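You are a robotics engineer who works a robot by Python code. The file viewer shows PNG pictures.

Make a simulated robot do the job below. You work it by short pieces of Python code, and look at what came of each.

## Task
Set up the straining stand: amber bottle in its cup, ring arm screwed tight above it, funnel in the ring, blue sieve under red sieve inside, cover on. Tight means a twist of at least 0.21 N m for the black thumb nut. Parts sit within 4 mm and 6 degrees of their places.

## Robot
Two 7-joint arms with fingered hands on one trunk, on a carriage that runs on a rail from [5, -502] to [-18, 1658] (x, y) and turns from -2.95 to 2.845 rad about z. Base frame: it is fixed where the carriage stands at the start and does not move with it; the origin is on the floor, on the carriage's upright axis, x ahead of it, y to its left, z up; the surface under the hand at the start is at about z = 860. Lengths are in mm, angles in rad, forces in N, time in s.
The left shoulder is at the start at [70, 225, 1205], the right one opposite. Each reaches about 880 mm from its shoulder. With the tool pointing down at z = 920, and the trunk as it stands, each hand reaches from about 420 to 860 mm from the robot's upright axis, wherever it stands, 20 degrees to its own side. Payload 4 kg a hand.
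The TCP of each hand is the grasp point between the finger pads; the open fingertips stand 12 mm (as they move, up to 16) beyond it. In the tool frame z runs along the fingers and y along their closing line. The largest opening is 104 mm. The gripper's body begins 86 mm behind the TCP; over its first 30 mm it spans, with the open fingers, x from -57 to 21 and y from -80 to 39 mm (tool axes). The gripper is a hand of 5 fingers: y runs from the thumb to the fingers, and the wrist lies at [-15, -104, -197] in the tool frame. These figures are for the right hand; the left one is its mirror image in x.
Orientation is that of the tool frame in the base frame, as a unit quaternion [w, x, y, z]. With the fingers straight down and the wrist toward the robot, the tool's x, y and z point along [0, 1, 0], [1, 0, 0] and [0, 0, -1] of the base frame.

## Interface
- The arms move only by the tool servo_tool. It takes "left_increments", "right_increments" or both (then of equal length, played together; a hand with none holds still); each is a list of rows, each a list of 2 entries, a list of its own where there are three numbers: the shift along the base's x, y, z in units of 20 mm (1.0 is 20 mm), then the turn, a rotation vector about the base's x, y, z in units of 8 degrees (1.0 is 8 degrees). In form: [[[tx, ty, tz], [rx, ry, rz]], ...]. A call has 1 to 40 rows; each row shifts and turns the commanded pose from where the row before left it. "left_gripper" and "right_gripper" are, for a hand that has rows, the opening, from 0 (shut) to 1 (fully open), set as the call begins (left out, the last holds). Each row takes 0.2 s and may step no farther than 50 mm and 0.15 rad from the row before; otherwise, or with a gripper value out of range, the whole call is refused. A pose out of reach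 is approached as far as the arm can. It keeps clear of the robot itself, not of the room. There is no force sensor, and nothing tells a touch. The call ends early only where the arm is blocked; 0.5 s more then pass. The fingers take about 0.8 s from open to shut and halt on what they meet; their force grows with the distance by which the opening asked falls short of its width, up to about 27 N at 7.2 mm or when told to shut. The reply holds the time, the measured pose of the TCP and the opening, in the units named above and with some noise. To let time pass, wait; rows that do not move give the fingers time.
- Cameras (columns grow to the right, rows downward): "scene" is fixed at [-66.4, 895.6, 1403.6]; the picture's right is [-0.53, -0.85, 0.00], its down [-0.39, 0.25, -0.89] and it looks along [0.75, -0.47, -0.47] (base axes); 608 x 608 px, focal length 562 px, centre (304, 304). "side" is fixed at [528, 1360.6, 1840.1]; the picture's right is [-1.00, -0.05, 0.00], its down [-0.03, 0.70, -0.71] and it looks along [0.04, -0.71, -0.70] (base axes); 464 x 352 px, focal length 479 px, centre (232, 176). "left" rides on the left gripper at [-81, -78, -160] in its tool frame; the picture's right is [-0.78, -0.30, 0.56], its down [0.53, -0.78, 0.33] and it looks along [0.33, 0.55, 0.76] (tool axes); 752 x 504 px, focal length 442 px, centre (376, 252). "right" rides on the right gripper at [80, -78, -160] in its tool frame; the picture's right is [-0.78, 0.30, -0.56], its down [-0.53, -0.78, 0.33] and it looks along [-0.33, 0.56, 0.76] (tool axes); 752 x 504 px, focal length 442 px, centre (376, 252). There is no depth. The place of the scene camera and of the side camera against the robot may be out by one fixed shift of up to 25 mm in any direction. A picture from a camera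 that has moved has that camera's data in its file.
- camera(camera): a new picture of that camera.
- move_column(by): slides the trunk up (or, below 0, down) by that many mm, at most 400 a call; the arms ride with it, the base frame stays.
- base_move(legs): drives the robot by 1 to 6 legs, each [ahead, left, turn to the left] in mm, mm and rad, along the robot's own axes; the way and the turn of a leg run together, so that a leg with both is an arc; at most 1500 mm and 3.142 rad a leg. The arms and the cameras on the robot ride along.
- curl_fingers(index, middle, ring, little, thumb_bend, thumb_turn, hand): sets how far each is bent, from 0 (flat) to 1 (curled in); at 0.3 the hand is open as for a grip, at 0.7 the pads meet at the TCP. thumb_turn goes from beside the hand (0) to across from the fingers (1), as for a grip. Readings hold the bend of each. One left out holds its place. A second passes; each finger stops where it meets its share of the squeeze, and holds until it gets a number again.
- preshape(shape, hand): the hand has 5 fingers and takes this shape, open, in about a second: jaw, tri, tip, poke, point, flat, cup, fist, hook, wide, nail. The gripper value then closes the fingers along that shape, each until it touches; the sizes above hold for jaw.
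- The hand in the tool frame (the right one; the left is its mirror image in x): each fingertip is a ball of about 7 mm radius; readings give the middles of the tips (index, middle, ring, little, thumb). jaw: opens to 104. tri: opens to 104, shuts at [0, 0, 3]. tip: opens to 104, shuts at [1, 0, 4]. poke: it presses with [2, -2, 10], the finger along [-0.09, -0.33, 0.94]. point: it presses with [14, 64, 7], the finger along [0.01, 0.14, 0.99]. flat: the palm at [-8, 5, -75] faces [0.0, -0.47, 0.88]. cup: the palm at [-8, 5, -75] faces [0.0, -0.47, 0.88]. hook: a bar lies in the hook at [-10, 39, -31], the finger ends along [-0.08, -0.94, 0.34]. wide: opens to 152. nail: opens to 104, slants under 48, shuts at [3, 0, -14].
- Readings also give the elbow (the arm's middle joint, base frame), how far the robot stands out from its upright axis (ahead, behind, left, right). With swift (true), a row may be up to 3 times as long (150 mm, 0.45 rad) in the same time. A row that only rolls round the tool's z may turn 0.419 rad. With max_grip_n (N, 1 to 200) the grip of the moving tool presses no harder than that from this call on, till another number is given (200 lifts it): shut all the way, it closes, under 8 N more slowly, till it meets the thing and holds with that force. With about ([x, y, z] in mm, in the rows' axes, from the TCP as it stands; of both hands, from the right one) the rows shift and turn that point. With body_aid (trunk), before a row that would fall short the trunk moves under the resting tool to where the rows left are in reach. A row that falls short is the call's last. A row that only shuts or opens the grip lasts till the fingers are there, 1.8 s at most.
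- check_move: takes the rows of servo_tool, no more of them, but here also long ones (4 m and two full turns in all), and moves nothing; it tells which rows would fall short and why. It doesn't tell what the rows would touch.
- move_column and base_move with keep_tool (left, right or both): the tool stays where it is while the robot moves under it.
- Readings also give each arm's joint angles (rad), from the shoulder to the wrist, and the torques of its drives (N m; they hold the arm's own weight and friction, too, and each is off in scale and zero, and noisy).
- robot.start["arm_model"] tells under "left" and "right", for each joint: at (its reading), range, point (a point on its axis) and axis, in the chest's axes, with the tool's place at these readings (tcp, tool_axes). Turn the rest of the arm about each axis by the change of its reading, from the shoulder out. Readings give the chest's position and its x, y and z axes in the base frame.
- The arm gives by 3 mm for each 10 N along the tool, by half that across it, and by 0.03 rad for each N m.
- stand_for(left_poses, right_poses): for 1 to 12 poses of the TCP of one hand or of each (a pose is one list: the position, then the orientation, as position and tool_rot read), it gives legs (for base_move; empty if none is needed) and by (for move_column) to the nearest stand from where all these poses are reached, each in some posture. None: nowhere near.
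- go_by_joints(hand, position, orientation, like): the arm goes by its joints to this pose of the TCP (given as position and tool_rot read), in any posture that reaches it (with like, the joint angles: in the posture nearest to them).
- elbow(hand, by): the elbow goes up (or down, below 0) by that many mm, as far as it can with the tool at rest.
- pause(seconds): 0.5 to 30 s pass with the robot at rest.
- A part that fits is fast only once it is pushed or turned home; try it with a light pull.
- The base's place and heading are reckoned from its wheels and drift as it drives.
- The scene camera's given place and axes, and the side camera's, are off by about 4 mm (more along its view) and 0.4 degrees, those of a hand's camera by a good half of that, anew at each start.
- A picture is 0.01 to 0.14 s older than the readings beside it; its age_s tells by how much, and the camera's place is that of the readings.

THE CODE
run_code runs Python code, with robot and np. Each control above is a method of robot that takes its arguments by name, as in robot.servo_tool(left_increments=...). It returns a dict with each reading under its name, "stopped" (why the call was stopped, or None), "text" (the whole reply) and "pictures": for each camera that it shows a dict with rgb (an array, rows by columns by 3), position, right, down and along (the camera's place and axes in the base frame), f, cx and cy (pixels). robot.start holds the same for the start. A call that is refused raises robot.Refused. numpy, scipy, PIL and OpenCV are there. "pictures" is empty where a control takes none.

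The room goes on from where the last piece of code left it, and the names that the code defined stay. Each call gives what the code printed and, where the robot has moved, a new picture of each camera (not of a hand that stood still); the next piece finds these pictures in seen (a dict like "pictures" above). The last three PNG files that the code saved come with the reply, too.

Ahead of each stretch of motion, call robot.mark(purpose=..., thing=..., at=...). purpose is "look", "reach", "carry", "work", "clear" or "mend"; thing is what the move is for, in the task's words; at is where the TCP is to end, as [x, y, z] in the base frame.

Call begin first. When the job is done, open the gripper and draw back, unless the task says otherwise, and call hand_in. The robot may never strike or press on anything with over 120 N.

Request:
begin()

```text
The code runs in /workdir/runs/start0.
clock: 0.0
left_position: [334.2, 448.1, 1169.0]
left_tool_rot: [0.001, 0.707, 0.707, 0.001]
left_grip_width: 103.4
left_shape: jaw
left_bend: [0.3, 0.3, 0.3, 0.3, 0.3, 0.97]
left_fingertips: [[-5.7, 57.7, 3.2], [11.5, 58.2, 3.6], [27.9, 60.3, 0.1], [43.2, 56.7, -19.7], [0.5, -59.8, 1.9]]
left_joint angles: [1.168, 2.107, -0.742, 2.224, 1.866, -1.183, 0.272]
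left_joint torques: [0.08, 4.95, 5.59, -2.91, -0.21, 0.98, -0.01]
left_elbow: [-74.3, 523.0, 1286.0]
right_position: [521.1, 8.5, 1112.0]
right_tool_rot: [-0.001, 0.707, 0.707, 0.0]
right_grip_width: 103.5
right_shape: jaw
right_bend: [0.3, 0.3, 0.3, 0.3, 0.3, 0.97]
right_fingertips: [[7.2, 58.6, 3.5], [-11.4, 59.6, 3.8], [-27.9, 59.5, 0.1], [-42.3, 57.7, -19.0], [-0.6, -58.4, 1.2]]
right_joint angles: [1.737, 0.349, -1.435, 1.878, -2.012, 1.669, -1.665]
right_joint torques: [16.41, -0.98, 6.96, -0.74, -0.63, -0.15, 0.2]
right_elbow: [389.7, -323.5, 1261.3]
trunk travel left (down, up): [-700.0, 240.0]
robot x, y, heading: [-1.4, -1.6, 0.001]
stands out: [597.0, 228.0, 1879.0, 723.0]
chest position: [-0.4, -0.4, 1205.6]
chest axes: [[1.0, 0.0, 0.0], [0.0, 1.0, 0.0], [0.0, 0.0, 1.0]]
at 0 s; pictures: scene, right, left, side
```

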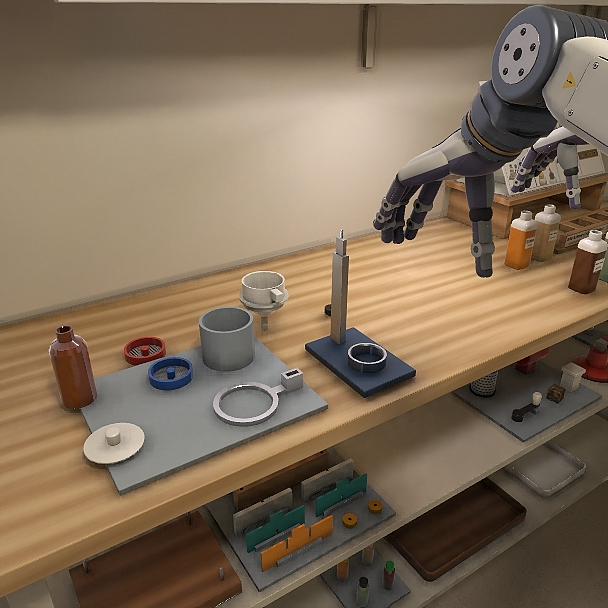

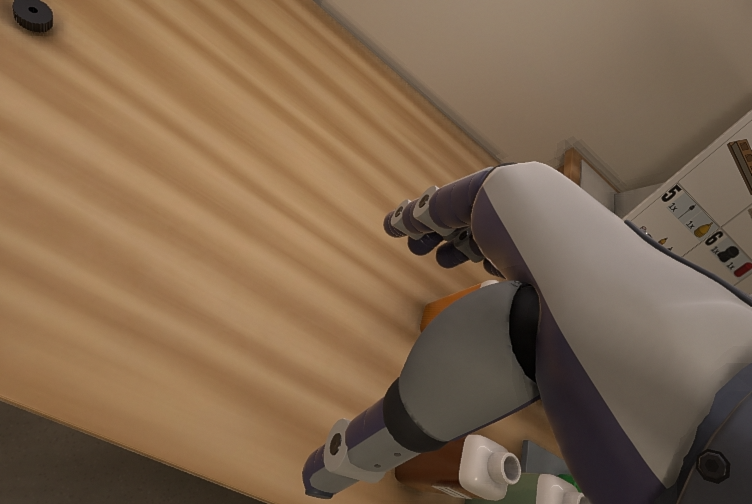

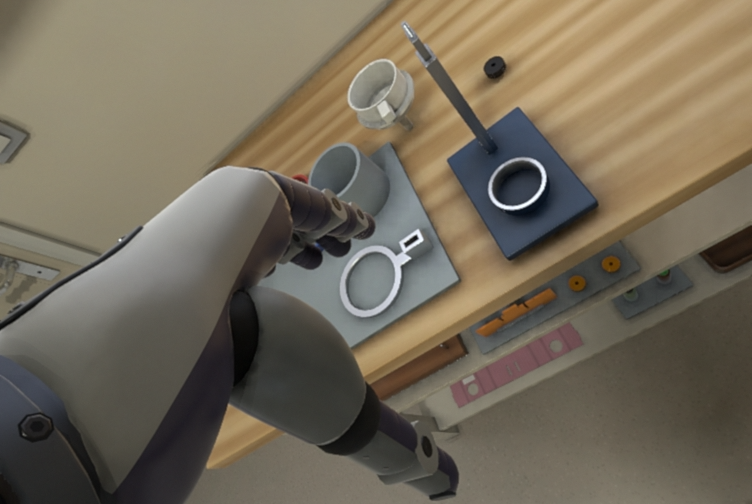

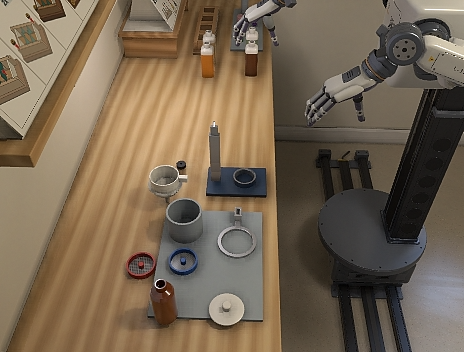

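```python
from PIL import Image
import numpy as np, cv2, os
print(os.getcwd())
S=robot.start
print([k for k in S.keys()])
for k,p in S['pictures'].items():
    print(k,{a:(np.round(b,4).tolist() if a!='rgb' else b.shape) for a,b in p.items()})
def crop(p,box,s,name):
    im=Image.fromarray(p['rgb'] if isinstance(p,dict) else p).crop(box)
    im=im.resize((int(im.width*s),int(im.height*s)),Image.LANCZOS); im.save(name); return name
crop(S['pictures']['scene'],(30,210,430,510),3.5,'a.png')
crop(S['pictures']['left'],(280,0,620,340),3.5,'b.png')
crop(S['pictures']['side'],(110,110,290,340),5,'c.png')
print(S['arm_model'])
```

```text
/workdir/runs/start0
['stopped', 'text', 'clock', 'left_position', 'left_tool_rot', 'left_grip_width', 'left_shape', 'left_bend', 'left_fingertips', 'left_joint angles', 'left_joint torques', 'left_elbow', 'right_position', 'right_tool_rot', 'right_grip_width', 'right_shape', 'right_bend', 'right_fingertips', 'right_joint angles', 'right_joint torques', 'right_elbow', 'trunk travel left (down, up)', 'robot x, y, heading', 'stands out', 'chest position', 'chest axes', 'pictures', 'arm_model']
scene {'position': [-66.4, 895.6, 1403.6], 'right': [-0.5332, -0.846, 0.0], 'down': [-0.3939, 0.2483, -0.885], 'along': [0.7487, -0.4718, -0.4656], 'f': 562.2, 'cx': 304.0, 'cy': 304.0, 'age_s': 0.04, 'rgb': (608, 608, 3)}
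right {'position': [441.6, 87.2, 1271.8], 'right': [0.2961, -0.7761, 0.5567], 'down': [-0.7757, -0.5356, -0.3339], 'along': [0.5573, -0.333, -0.7606], 'f': 441.7, 'cx': 376.0, 'cy': 252.0, 'age_s': 0.053, 'rgb': (504, 752, 3)}
left {'position': [257.2, 367.5, 1326.8], 'right': [-0.2966, -0.7758, -0.557], 'down': [-0.7765, 0.5354, -0.3322], 'along': [0.5559, 0.3339, -0.7612], 'f': 441.7, 'cx': 376.0, 'cy': 252.0, 'age_s': 0.046, 'rgb': (504, 752, 3)}
side {'position': [528.0, 1360.6, 1840.1], 'right': [-0.9988, -0.0493, 0.0], 'down': [-0.0345, 0.6986, -0.7147], 'along': [0.0352, -0.7138, -0.6995], 'f': 479.2, 'cx': 232.0, 'cy': 176.0, 'age_s': 0.084, 'rgb': (352, 464, 3)}
{'left': {'at': [1.16815, 2.10731, -0.74159, 2.22407, 1.86506, -1.18386, 0.2721], 'range': [[-1.15192, 2.96706], [-0.40143, 2.56563], [-2.56563, 2.56563], [0.03491, 2.51327], [-2.86234, 2.86234], [-2.00713, 2.00713], [-3.00197, 3.00197]], 'point': [[70.0, 155.0, 0.0], [70.0, 225.0, 0.0], [22.0, 312.7, 20.4], [-73.4, 524.1, 77.1], [25.3, 516.6, 110.0], [229.7, 462.5, 161.4], [262.9, 462.6, 117.5]], 'axis': [[0.0, -1.0, 0.0], [0.3918, 0.0, 0.92], [0.4702, -0.8595, -0.2003], [0.3185, 0.3769, -0.8698], [-0.9394, 0.2483, -0.2364], [-0.2138, -0.9633, -0.1622], [-0.6026, -0.0006, 0.798]], 'slides': [False, False, False, False, False, False, False], 'tcp': [334.4, 447.6, -35.7], 'tool_axes': [[-0.0006, 1.0, 0.0003], [1.0, 0.0006, 0.001], [0.001, 0.0003, -1.0]]}, 'right': {'at': [1.73573, 0.34976, -1.43396, 1.87867, -2.01149, 1.66819, -1.66574], 'range': [[-1.15192, 2.96706], [-0.40143, 2.56563], [-2.56563, 2.56563], [0.03491, 2.51327], [-2.86234, 2.86234], [-2.00713, 2.00713], [-3.00197, 3.00197]], 'point': [[70.0, -155.0, 0.0], [70.0, -225.0, 0.0], [164.5, -260.0, 15.7], [391.3, -322.9, 56.3], [412.6, -222.4, 74.1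], [416.3, -6.8, 103.4], [449.4, -6.8, 59.5]], 'axis': [[0.0, -1.0, 0.0], [0.1642, 0.0, -0.9864], [0.9267, -0.3427, 0.1543], [-0.2088, -0.1282, 0.9695], [0.017, 0.9907, 0.1346], [-0.7953, 0.095, -0.5988], [0.6015, 0.0001, -0.7989]], 'slides': [False, False, False, False, False, False, False], 'tcp': [520.6, 8.2, -93.8], 'tool_axes': [[0.0001, 1.0, 0.0001], [1.0, -0.0001, -0.0004], [-0.0004, 0.0001, -1.0]]}}
at 0 s; pictures: a.png, b.png, c.png
```

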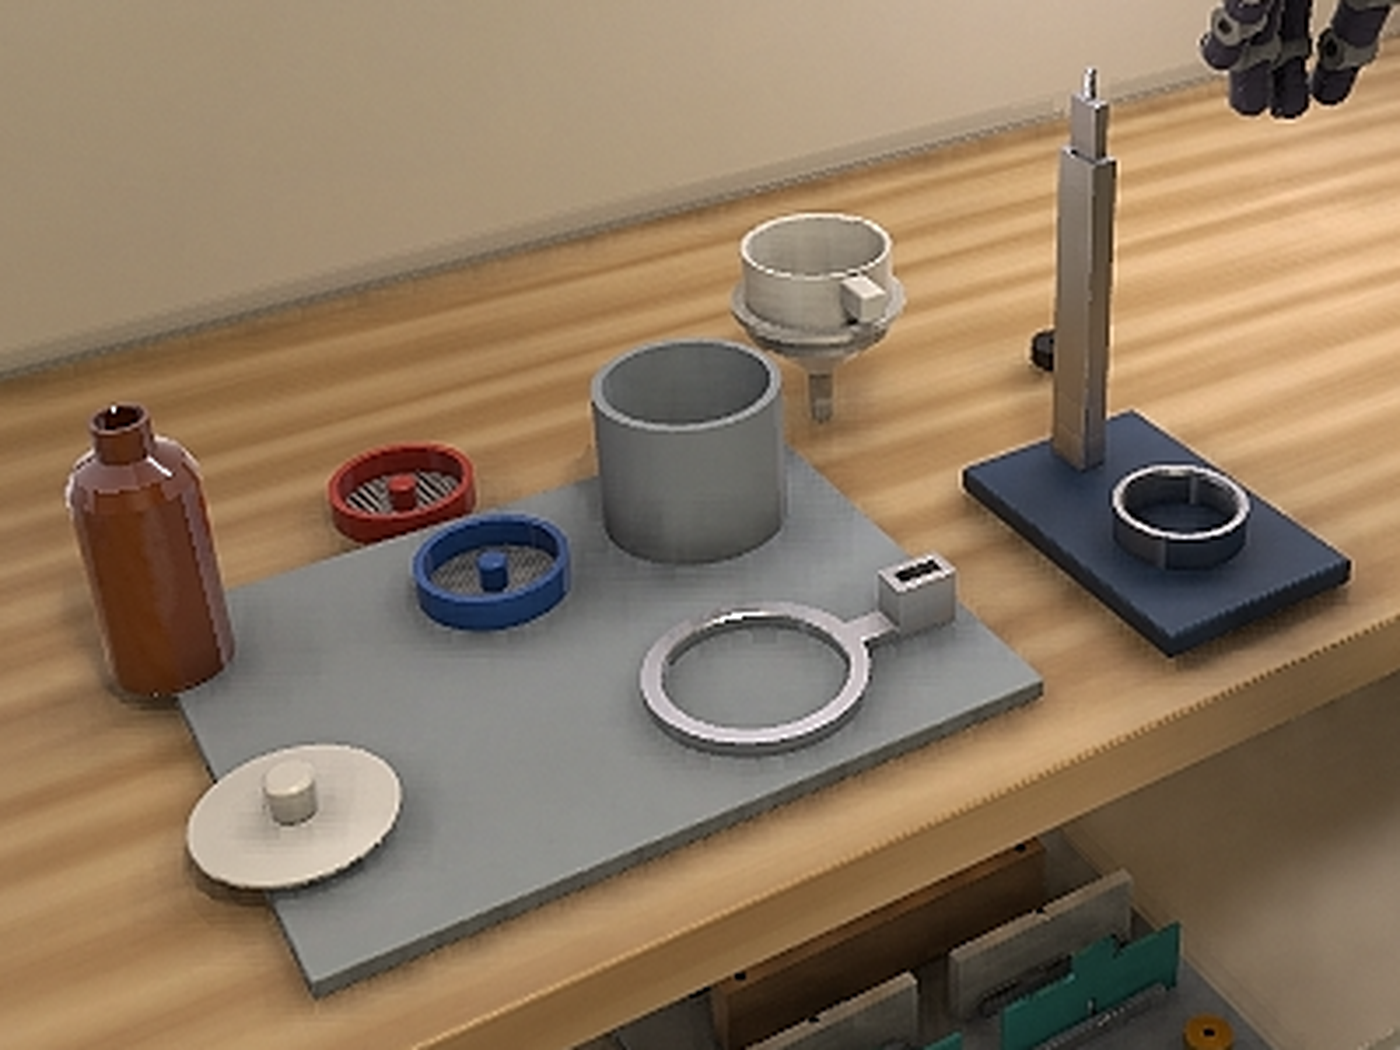

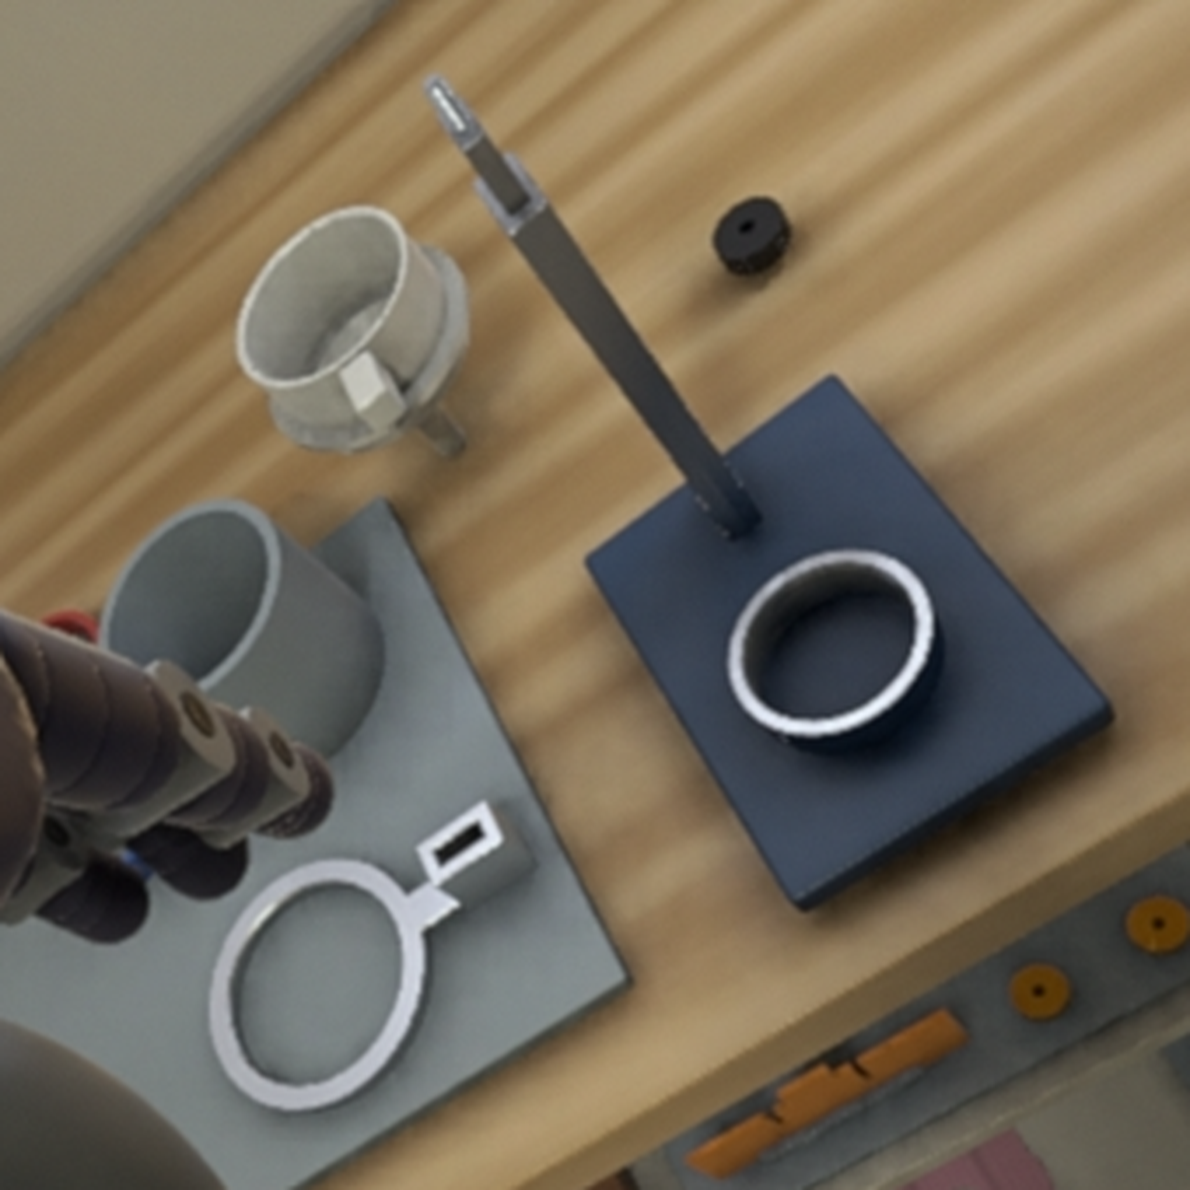

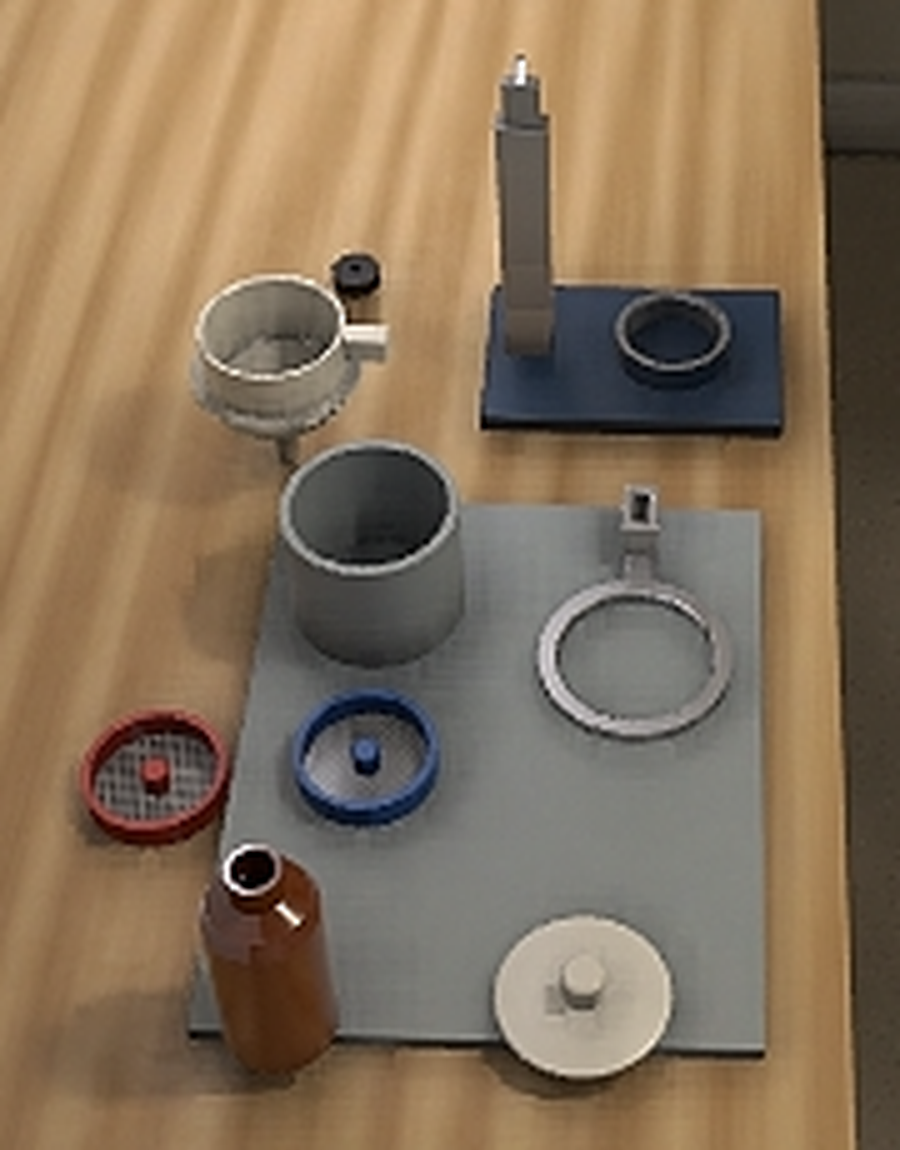

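```python
def avgpic(cam,n=6):
    ps=[robot.camera(camera=cam) for _ in range(n)]
    pp=[p['pictures'][cam] for p in ps]
    out=dict(pp[-1])
    out['rgb']=np.clip(np.mean([p['rgb'].astype(float) for p in pp],0)+0.5,0,255).astype(np.uint8)
    for k in ['position','right','down','along']:
        out[k]=np.mean([p[k] for p in pp],0)
    out['clock']=ps[-1].get('clock')
    return out
P0={c:avgpic(c) for c in ['scene','side','left','right']}
for c in P0: print(c,{a:(np.round(b,4).tolist() if a!='rgb' and b is not None else 0) for a,b in P0[c].items()})
crop(P0['scene'],(190,215,430,435),5.5,'a.png')
crop(P0['left'],(330,10,540,180),6,'b.png')
crop(P0['side'],(130,110,280,260),8,'c.png')
```

```text
scene {'position': [-66.4, 895.6, 1403.6], 'right': [-0.5332, -0.846, 0.0], 'down': [-0.3939, 0.2483, -0.885], 'along': [0.7487, -0.4718, -0.4656], 'f': 562.2, 'cx': 304.0, 'cy': 304.0, 'age_s': 0.04, 'rgb': 0, 'clock': 0}
side {'position': [528.0, 1360.6, 1840.1], 'right': [-0.9988, -0.0493, 0.0], 'down': [-0.0345, 0.6986, -0.7147], 'along': [0.0352, -0.7138, -0.6995], 'f': 479.2, 'cx': 232.0, 'cy': 176.0, 'age_s': 0.084, 'rgb': 0, 'clock': 0}
left {'position': [257.2, 367.5, 1326.8], 'right': [-0.2966, -0.7758, -0.557], 'down': [-0.7765, 0.5354, -0.3322], 'along': [0.5559, 0.3339, -0.7612], 'f': 441.7, 'cx': 376.0, 'cy': 252.0, 'age_s': 0.046, 'rgb': 0, 'clock': 0}
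right {'position': [441.6, 87.2, 1271.8], 'right': [0.2961, -0.7761, 0.5567], 'down': [-0.7757, -0.5356, -0.3339], 'along': [0.5573, -0.333, -0.7606], 'f': 441.7, 'cx': 376.0, 'cy': 252.0, 'age_s': 0.053, 'rgb': 0, 'clock': 0}
at 0 s; pictures: a.png, b.png, c.png
```

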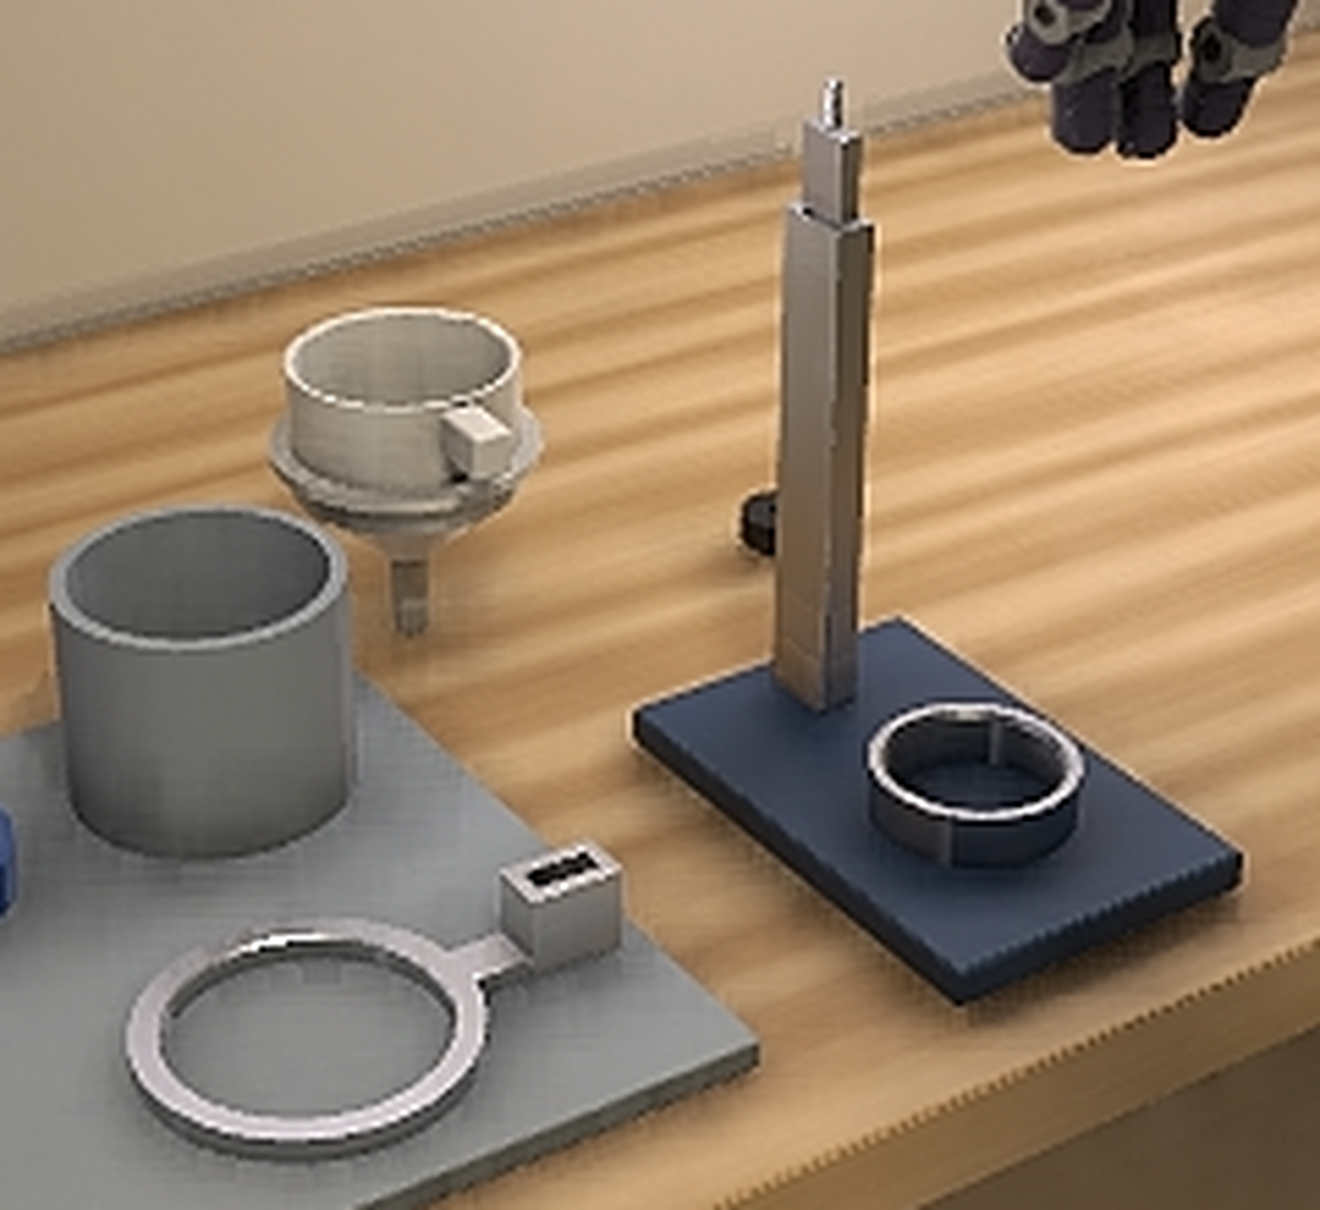

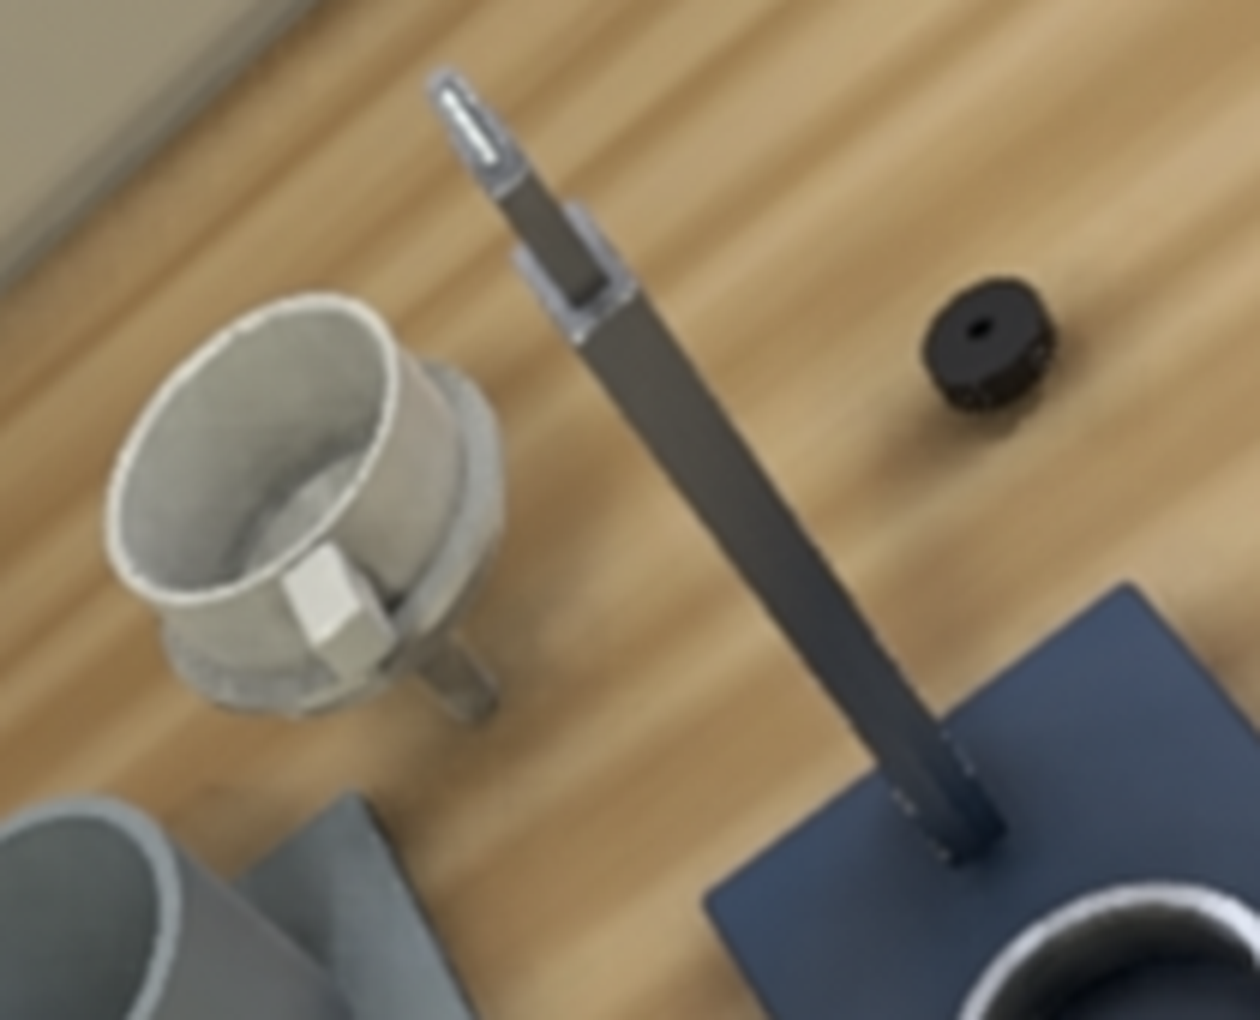

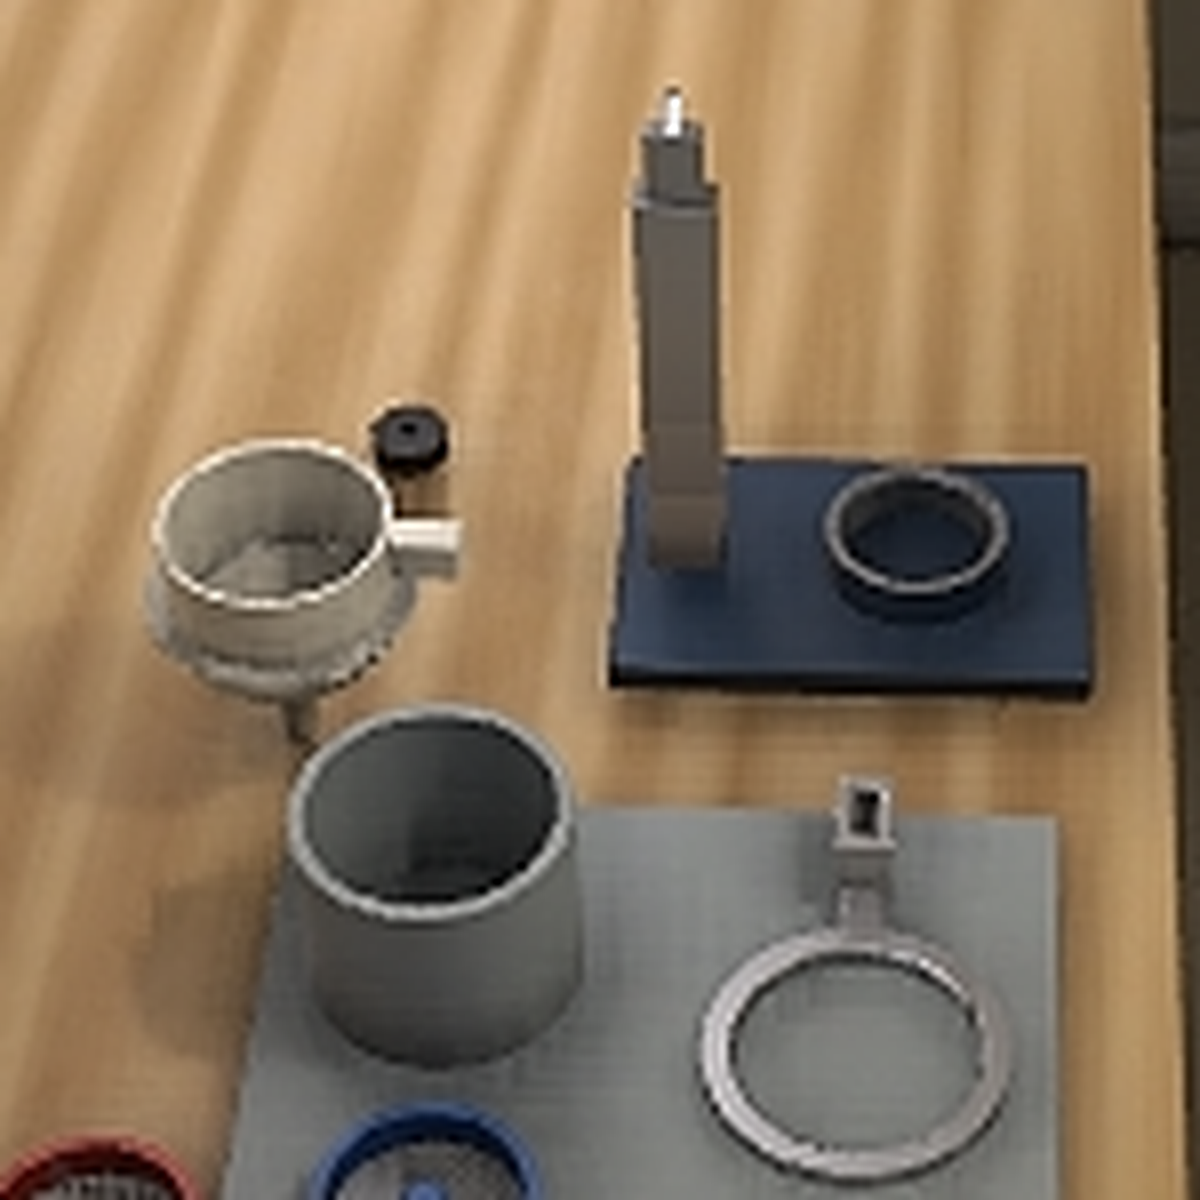

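```python
from scipy.optimize import least_squares
from scipy.spatial.transform import Rotation as Rot
def ray(p,u,v):
    d=np.array(p['along'])+np.array(p['right'])*(u-p['cx'])/p['f']+np.array(p['down'])*(v-p['cy'])/p['f']
    return np.array(p['position'],float),d/np.linalg.norm(d)
def proj(p,X):
    X=np.asarray(X,float)-np.array(p['position'])
    z=X@np.array(p['along'])
    return np.stack([p['cx']+p['f']*(X@np.array(p['right']))/z,p['cy']+p['f']*(X@np.array(p['down']))/z],-1)
def onz(p,u,v,z):
    o,d=ray(p,u,v); return o+d*(z-o[2])/d[2]
def tri(obs):
    A=np.zeros((3,3));b=np.zeros(3)
    for p,u,v in obs:
        o,d=ray(p,u,v);M=np.eye(3)-np.outer(d,d);A+=M;b+=M@o
    X=np.linalg.solve(A,b)
    return X,[np.round(proj(p,X)-[u,v],1).tolist() for p,u,v in obs]
sc=lambda x,y:(190+x/5.5,215+y/5.5)
lf=lambda x,y:(280+x/3.5,y/3.5)
sd=lambda x,y:(130+x/8,110+y/8)
F={'stud':(sc(834,78),sd(673,90),lf(435,78)),
'pl1':(sc(632,712),sd(610,668),lf(587,560)),
'pl2':(sc(897,617),sd(630,457),lf(833,376)),
'pl3':(sc(1243,853),sd(1088,465),lf(1113,705)),
'pl4':(sc(960,975),sd(1095,680),lf(800,895)),
'cup':(sc(975,760),sd(917,530),lf(831,642)),
'frim':(sc(402,358),sd(274,523),lf(323,297)),
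'ftip':(sc(410,632),sd(300,740),lf(455,450)),
'tray':(sc(760,1040),sd(1057,820),lf(628,975)),
'slot':(sc(561,868),sd(866,806),lf(461,843)),
'ringc':(sc(308,1030),sd(857,1045),lf(318,982)),
}
for k,(a,b,c) in F.items():
    X1,r1=tri([(P0['scene'],*a),(P0['side'],*b)])
    X2,r2=tri([(P0['scene'],*a),(P0['side'],*b),(P0['left'],*c)])
    print(k,X1.round(1),r1,X2.round(1),r2)
r=robot.pause(seconds=1.0)
print(r['text'])
```

```text
stud [ 620.9  393.5 1089.1] [[-1.1, 1.5], [0.2, -1.1]] [ 628.1  377.6 1080.6] [[4.1, 3.3], [-2.1, -2.4], [-6.8, 6.3]]
pl1 [644.5 447.8 878.5] [[-1.0, 1.4], [0.0, -1.1]] [652.7 432.2 865.2] [[3.9, 3.2], [-2.2, -1.9], [-5.0, 3.3]]
pl2 [646.3 341.6 879.4] [[-1.1, 1.5], [0.1, -1.1]] [653.4 324.9 867.2] [[3.5, 3.1], [-1.7, -2.1], [-5.7, 3.3]]
pl3 [478.9 338.9 880.3] [[-1.2, 1.6], [0.1, -1.1]] [484.3 321.2 867.5] [[3.9, 3.1], [-2.0, -2.1], [-6.8, 4.0]]
pl4 [476.8 445.7 879.5] [[-1.3, 1.8], [-0.0, -1.2]] [484.1 428.  864.4] [[4.3, 3.5], [-2.9, -2.2], [-5.6, 5.0]]
cup [540.  392.7 897.6] [[-1.4, 1.8], [0.0, -1.3]] [546.6 376.2 885. ] [[3.7, 3.5], [-2.1, -2.2], [-5.8, 3.9]]
frim [749.2 471.3 967.1] [[-1.2, 1.5], [0.0, -1.3]] [758.6 456.6 956. ] [[3.6, 3.3], [-2.3, -2.2], [-4.7, 3.8]]
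ftip [750.7 471.4 862.3] [[-1.1, 1.5], [-0.0, -1.2]] [759.4 458.1 850.6] [[3.0, 2.9], [-2.0, -2.0], [-3.7, 2.9]]
tray [489.5 504.5 872.8] [[-1.3, 1.9], [-0.1, -1.2]] [495.8 490.5 859.2] [[3.7, 3.7], [-2.6, -1.9], [-4.8, 3.4]]
slot [552.8 529.1 902.6] [[-1.0, 1.3], [-0.0, -0.9]] [559.6 515.9 889.9] [[4.0, 3.3], [-2.4, -1.5], [-4.8, 3.0]]
ringc [552.3 609.8 879.8] [[-0.9, 1.1], [-0.1, -0.8]] [559.  598.6 866.9] [[4.1, 3.2], [-2.6, -1.2], [-4.3, 2.7]]
clock: 1.0
left_position: [334.2, 448.1, 1169.1]
left_tool_rot: [0.001, 0.707, 0.707, 0.001]
left_grip_width: 103.4
left_shape: jaw
left_bend: [0.3, 0.3, 0.3, 0.3, 0.3, 0.97]
left_fingertips: [[-5.7, 57.7, 3.2], [11.5, 58.2, 3.6], [27.9, 60.3, 0.1], [43.2, 56.7, -19.7], [0.5, -59.8, 1.9]]
left_joint angles: [1.168, 2.107, -0.742, 2.224, 1.866, -1.183, 0.272]
left_joint torques: [0.11, 4.9, 5.64, -2.98, -0.22, 1.01, -0.01]
left_elbow: [-74.3, 523.0, 1286.0]
right_position: [521.1, 8.5, 1112.1]
right_tool_rot: [-0.001, 0.707, 0.707, 0.0]
right_grip_width: 103.5
right_shape: jaw
right_bend: [0.3, 0.3, 0.3, 0.3, 0.3, 0.97]
right_fingertips: [[7.2, 58.6, 3.5], [-11.4, 59.6, 3.8], [-27.9, 59.5, 0.1], [-42.3, 57.7, -19.0], [-0.6, -58.4, 1.2]]
right_joint angles: [1.737, 0.349, -1.435, 1.878, -2.012, 1.669, -1.665]
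right_joint torques: [16.65, -1.02, 6.95, -1.1, -0.64, -0.11, 0.26]
right_elbow: [389.7, -323.5, 1261.3]
trunk travel left (down, up): [-700.0, 240.0]
robot x, y, heading: [-1.4, -1.6, 0.001]
stands out: [597.0, 228.0, 1879.0, 723.0]
chest position: [-0.4, -0.4, 1205.6]
chest axes: [[1.0, 0.0, 0.0], [0.0, 1.0, 0.0], [0.0, 0.0, 1.0]]
at 1 s; pictures: scene, side
```

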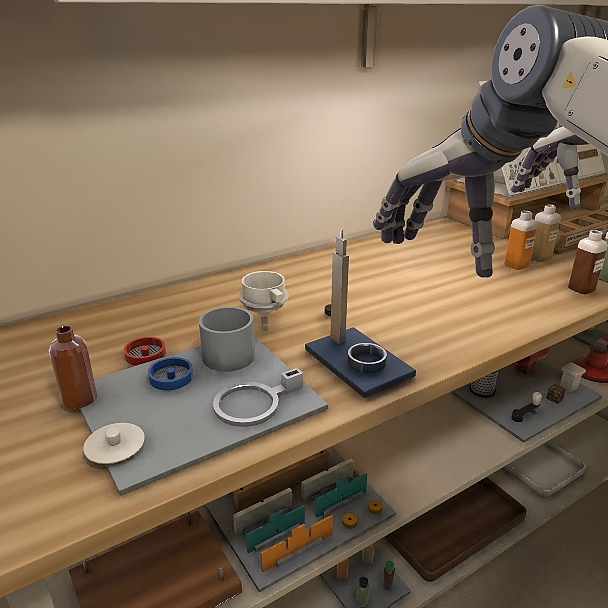

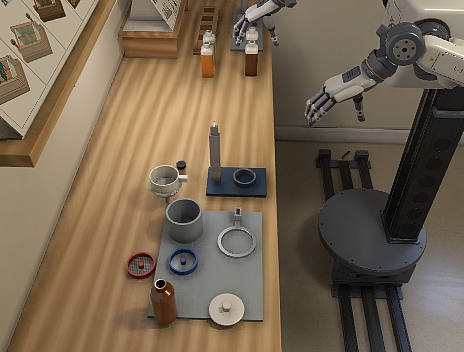

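```python
from PIL import ImageDraw
def q2R(q): return Rot.from_quat([q[1],q[2],q[3],q[0]]).as_matrix()
def R2q(R):
    q=Rot.from_matrix(R).as_quat(); q=np.array([q[3],q[0],q[1],q[2]]); return (q if q[0]>=0 else -q)
def tipsW(r,h):
    return np.array(r[h+'_position'])+np.array(r[h+'_fingertips'])@q2R(r[h+'_tool_rot']).T
def view(p,box,s,name,pts=(),lines=(),grid=0,gain=1.0,gamma=1.0):
    a=p['rgb'].astype(float)/255
    a=np.clip(a**gamma*gain,0,1)
    im=Image.fromarray((a*255).astype(np.uint8)).crop(box)
    im=im.resize((int(im.width*s),int(im.height*s)),Image.BICUBIC); d=ImageDraw.Draw(im)
    T=lambda uv:((uv[0]-box[0])*s,(uv[1]-box[1])*s)
    if grid:
        for u in range(-(-box[0]//grid)*grid,box[2],grid):
            x=(u-box[0])*s; d.line([(x,0),(x,8)],fill='yellow'); d.text((x+2,8),str(u),fill='yellow')
        for v in range(-(-box[1]//grid)*grid,box[3],grid):
            y=(v-box[1])*s; d.line([(0,y),(8,y)],fill='yellow'); d.text((10,y-4),str(v),fill='yellow')
    for X in pts:
        x,y=T(proj(p,X)); d.line([(x-5,y),(x+5,y)],fill=(0,255,0)); d.line([(x,y-5),(x,y+5)],fill=(0,255,0))
    for L in lines:
        d.line([T(uv) for uv in proj(p,np.array(L))],fill=(0,255,255),width=1)
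    im.save(name); return name
def circ(c,rad,n=72,R=None):
    t=np.linspace(0,2*np.pi,n+1); P=np.stack([rad*np.cos(t),rad*np.sin(t),0*t],1)
    if R is not None: P=P@R.T
    return np.array(c)+P
r0=r
tl=tipsW(r,'left');tr=tipsW(r,'right');print(tl,tr)
view(P0['scene'],(360,130,600,290),5.5,'a.png',pts=list(tl)+list(tr))
view(P0['side'],(225,0,385,140),8,'b.png',pts=list(tl)+list(tr))
view(P0['right'],(0,0,80,60),12,'c.png',gamma=0.6)
```

```text
[[ 391.90882145  442.4        1166.06323737]
 [ 392.40995099  459.6        1165.6646534 ]
 [ 394.50004161  476.         1169.17057997]
 [ 390.84404481  491.3        1188.9603169 ]
 [ 274.40561408  448.6        1167.03084245]] [[ 579.69499809   15.70500191 1108.52730552]
 [ 580.69455416   -2.89455416 1108.19958337]
 [ 580.59977113  -19.39977113 1111.87637939]
 [ 578.82677406  -33.82677406 1130.95851941]
 [ 462.69836051    7.90163949 1110.98175621]]
at 1 s; pictures: a.png, b.png, c.png
```

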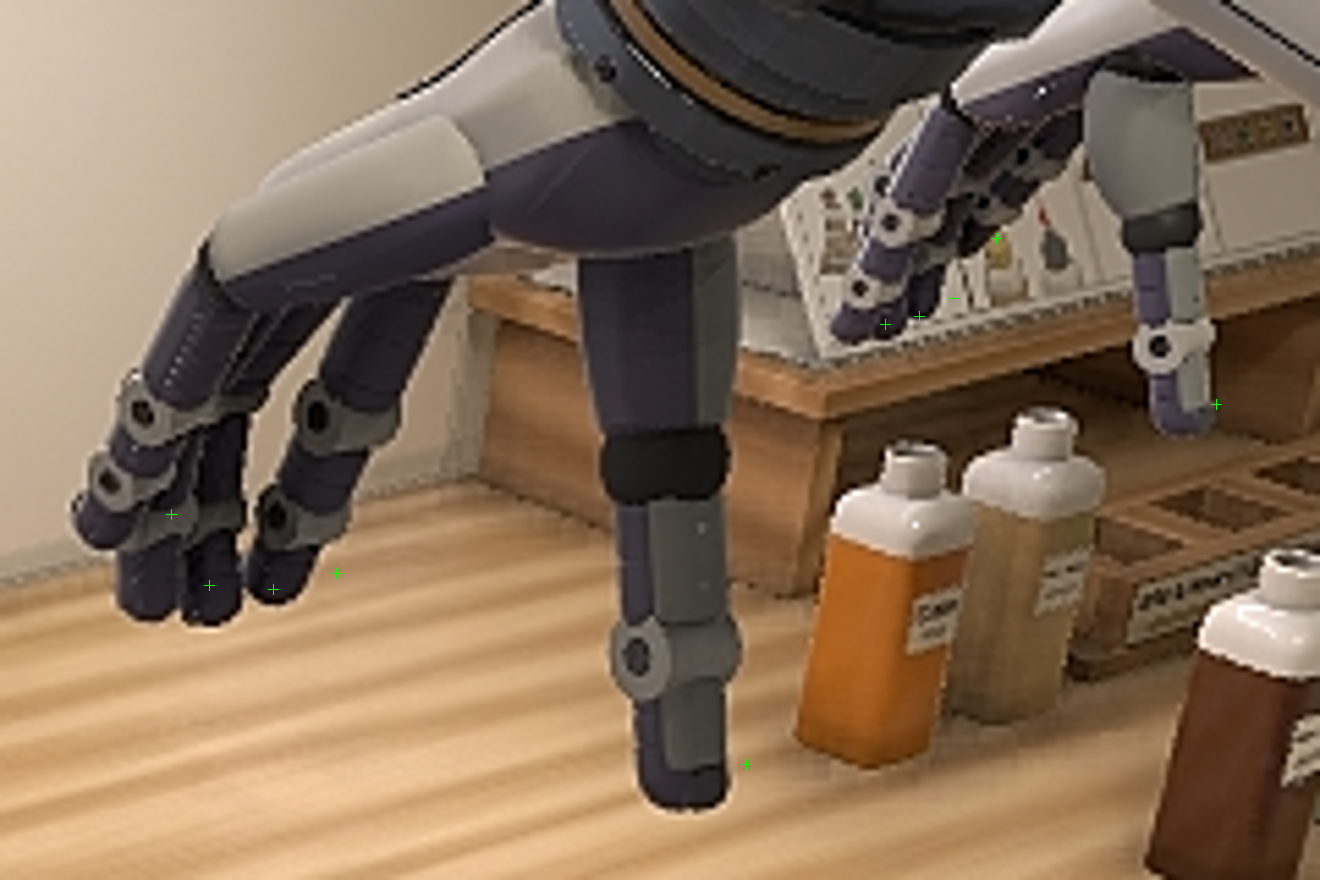

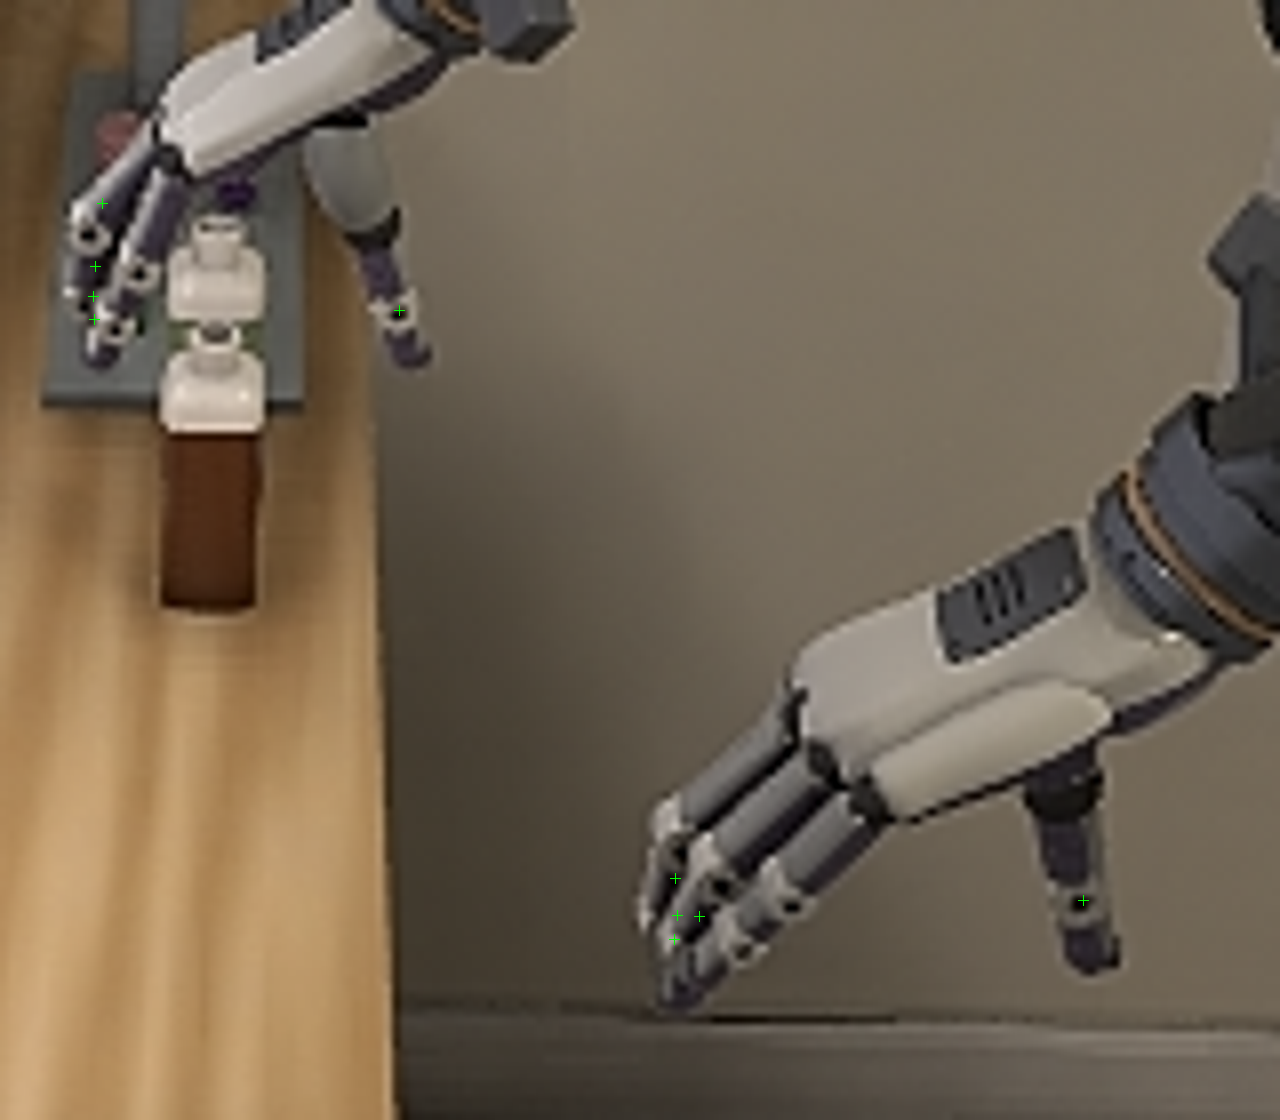

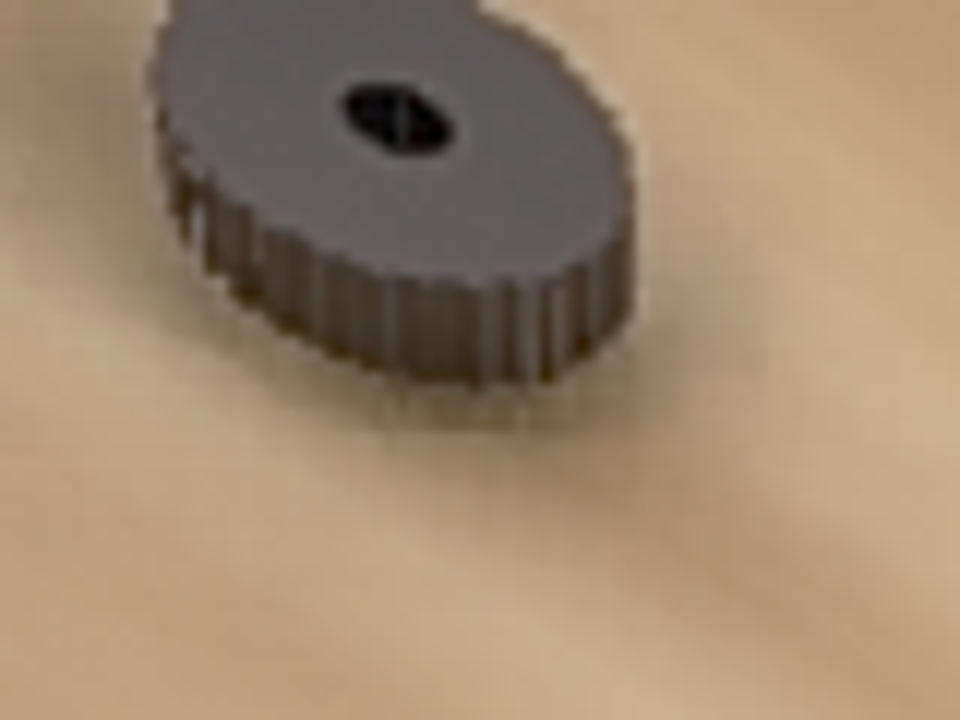

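```python
def adj(p,x):
    q=dict(p); R=Rot.from_rotvec(x[3:6]).as_matrix()
    q['position']=np.array(p['position'])+x[:3]
    for k in ['right','down','along']: q[k]=R@np.array(p[k])
    return q
s2=lambda x,y:(360+x/5.5,130+y/5.5)
d2=lambda x,y:(225+x/8,y/8)
known=[('scene',tl[0],s2(273,575)),('scene',tl[1],s2(210,596)),('scene',tl[2],s2(147,592)),('scene',tl[3],s2(103,520)),('scene',tl[4],s2(684,772)),
('scene',tr[0],s2(848,322)),('scene',tr[4],s2(1182,408)),
('side',tl[4],d2(1090,950)),('side',tl[2],d2(680,988)),('side',tr[4],d2(408,349)),('side',tr[0],d2(101,350))]
obs={k:[('scene',a),('side',b),('left',c)] for k,(a,b,c) in F.items()}
obs['nut']=[('side',sd(408,430)),('left',(493.3,64.7)),('right',(33.2,9.9))]
names=list(obs)
def cams(x):
    sh=x[:3]
    return {'scene':adj(P0['scene'],np.r_[x[3:6]+sh,x[6:9]]),'side':adj(P0['side'],np.r_[x[9:12]+sh,x[12:15]]),'left':adj(P0['left'],x[15:21]),'right':adj(P0['right'],x[21:27])}
def res(x):
    C=cams(x); out=[x[:3]/20,x[3:6]/3,x[6:9]/0.005,x[9:12]/3,x[12:15]/0.005,x[15:18]/1.7,x[18:21]/0.003,x[21:24]/1.7,x[24:27]/0.003]
    for c,X,uv in known: out.append((proj(C[c],X)-uv)/0.9)
    for i,k in enumerate(names):
        for c,uv in obs[k]: out.append((proj(C[c],x[27+3*i:30+3*i])-uv)/0.5)
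    return np.concatenate(out)
x0=np.r_[np.zeros(27),np.concatenate([tri([(P0[c],*uv) for c,uv in obs[k]])[0] for k in names])]
sol=least_squares(res,x0,x_scale='jac'); x=sol.x
np.set_printoptions(suppress=True,precision=3,linewidth=160)
print(x[:27]); print(sol.cost)
C=cams(x); XB=x.copy()
for i,k in enumerate(names): print(k,x[27+3*i:30+3*i].round(1),[(proj(C[c],x[27+3*i:30+3*i])-uv).round(1).tolist() for c,uv in obs[k]])
for c,X,uv in known: print(c,(proj(C[c],X)-uv).round(1))
cov=np.linalg.inv(sol.jac.T@sol.jac); print(np.sqrt(np.diag(cov))[27:33])
```

```text
[  0.523 -16.758   0.156   0.535  -0.748  -0.815   0.001   0.004  -0.001  -0.524   0.371   0.819  -0.003  -0.002   0.001  -0.807   0.395   2.039  -0.001
  -0.002  -0.     -0.997   0.613  -0.398   0.      0.002   0.001]
13.247612877641782
stud [ 624.8  370.  1085.6] [[0.1, 0.1], [-0.1, 0.0], [-0.1, -0.0]]
pl1 [648.7 424.  872.7] [[0.2, 0.1], [-0.0, 0.1], [-0.2, -0.1]]
pl2 [649.5 317.7 874.1] [[0.0, 0.3], [0.4, 0.1], [-0.2, -0.3]]
pl3 [481.8 314.4 875.3] [[0.0, 0.1], [0.1, -0.1], [-0.0, -0.0]]
pl4 [482.6 419.6 872.4] [[0.1, -0.2], [-1.1, -0.4], [0.1, 0.6]]
cup [543.3 368.7 892.9] [[-0.1, 0.2], [0.0, -0.3], [-0.0, -0.1]]
frim [753.9 447.9 962.3] [[0.0, 0.2], [0.0, -0.1], [-0.1, -0.1]]
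ftip [754.1 449.6 858.5] [[-0.5, -0.2], [0.3, -0.0], [0.3, -0.1]]
tray [492.8 481.7 868.3] [[-0.2, -0.0], [-0.2, -0.3], [0.1, 0.2]]
slot [555.7 506.9 897.9] [[0.2, -0.0], [0.1, 0.3], [-0.1, -0.1]]
ringc [555.2 588.4 875.1] [[0.2, -0.2], [0.0, 0.5], [0.0, 0.0]]
nut [734.3 308.8 875.7] [[-0.1, 0.1], [0.0, -0.1], [-0.1, 0.0]]
scene [0.2 0.4]
scene [ 0.1 -0.4]
scene [-0.4 -0.3]
scene [ 0.3 -0.3]
scene [-0.5  0.4]
scene [0.3 0. ]
scene [-0.3 -0.8]
side [ 1.2 -0.2]
side [0.9 0.1]
side [-0.1 -0.3]
side [-0.1  0.7]
[1.457 1.137 1.203 1.703 1.297 1.916]
at 1 s; pictures: none, as the robot has not moved
```

```python
view(C['scene'],(40,315,210,475),8,'a.png',grid=10,gamma=0.8)
view(C['side'],(118,235,258,335),10,'b.png',grid=10,gamma=0.8)
view(C['left'],(330,220,440,325),11,'c.png',grid=10)
```

```text
at 1 s; pictures: a.png, b.png, c.png
```

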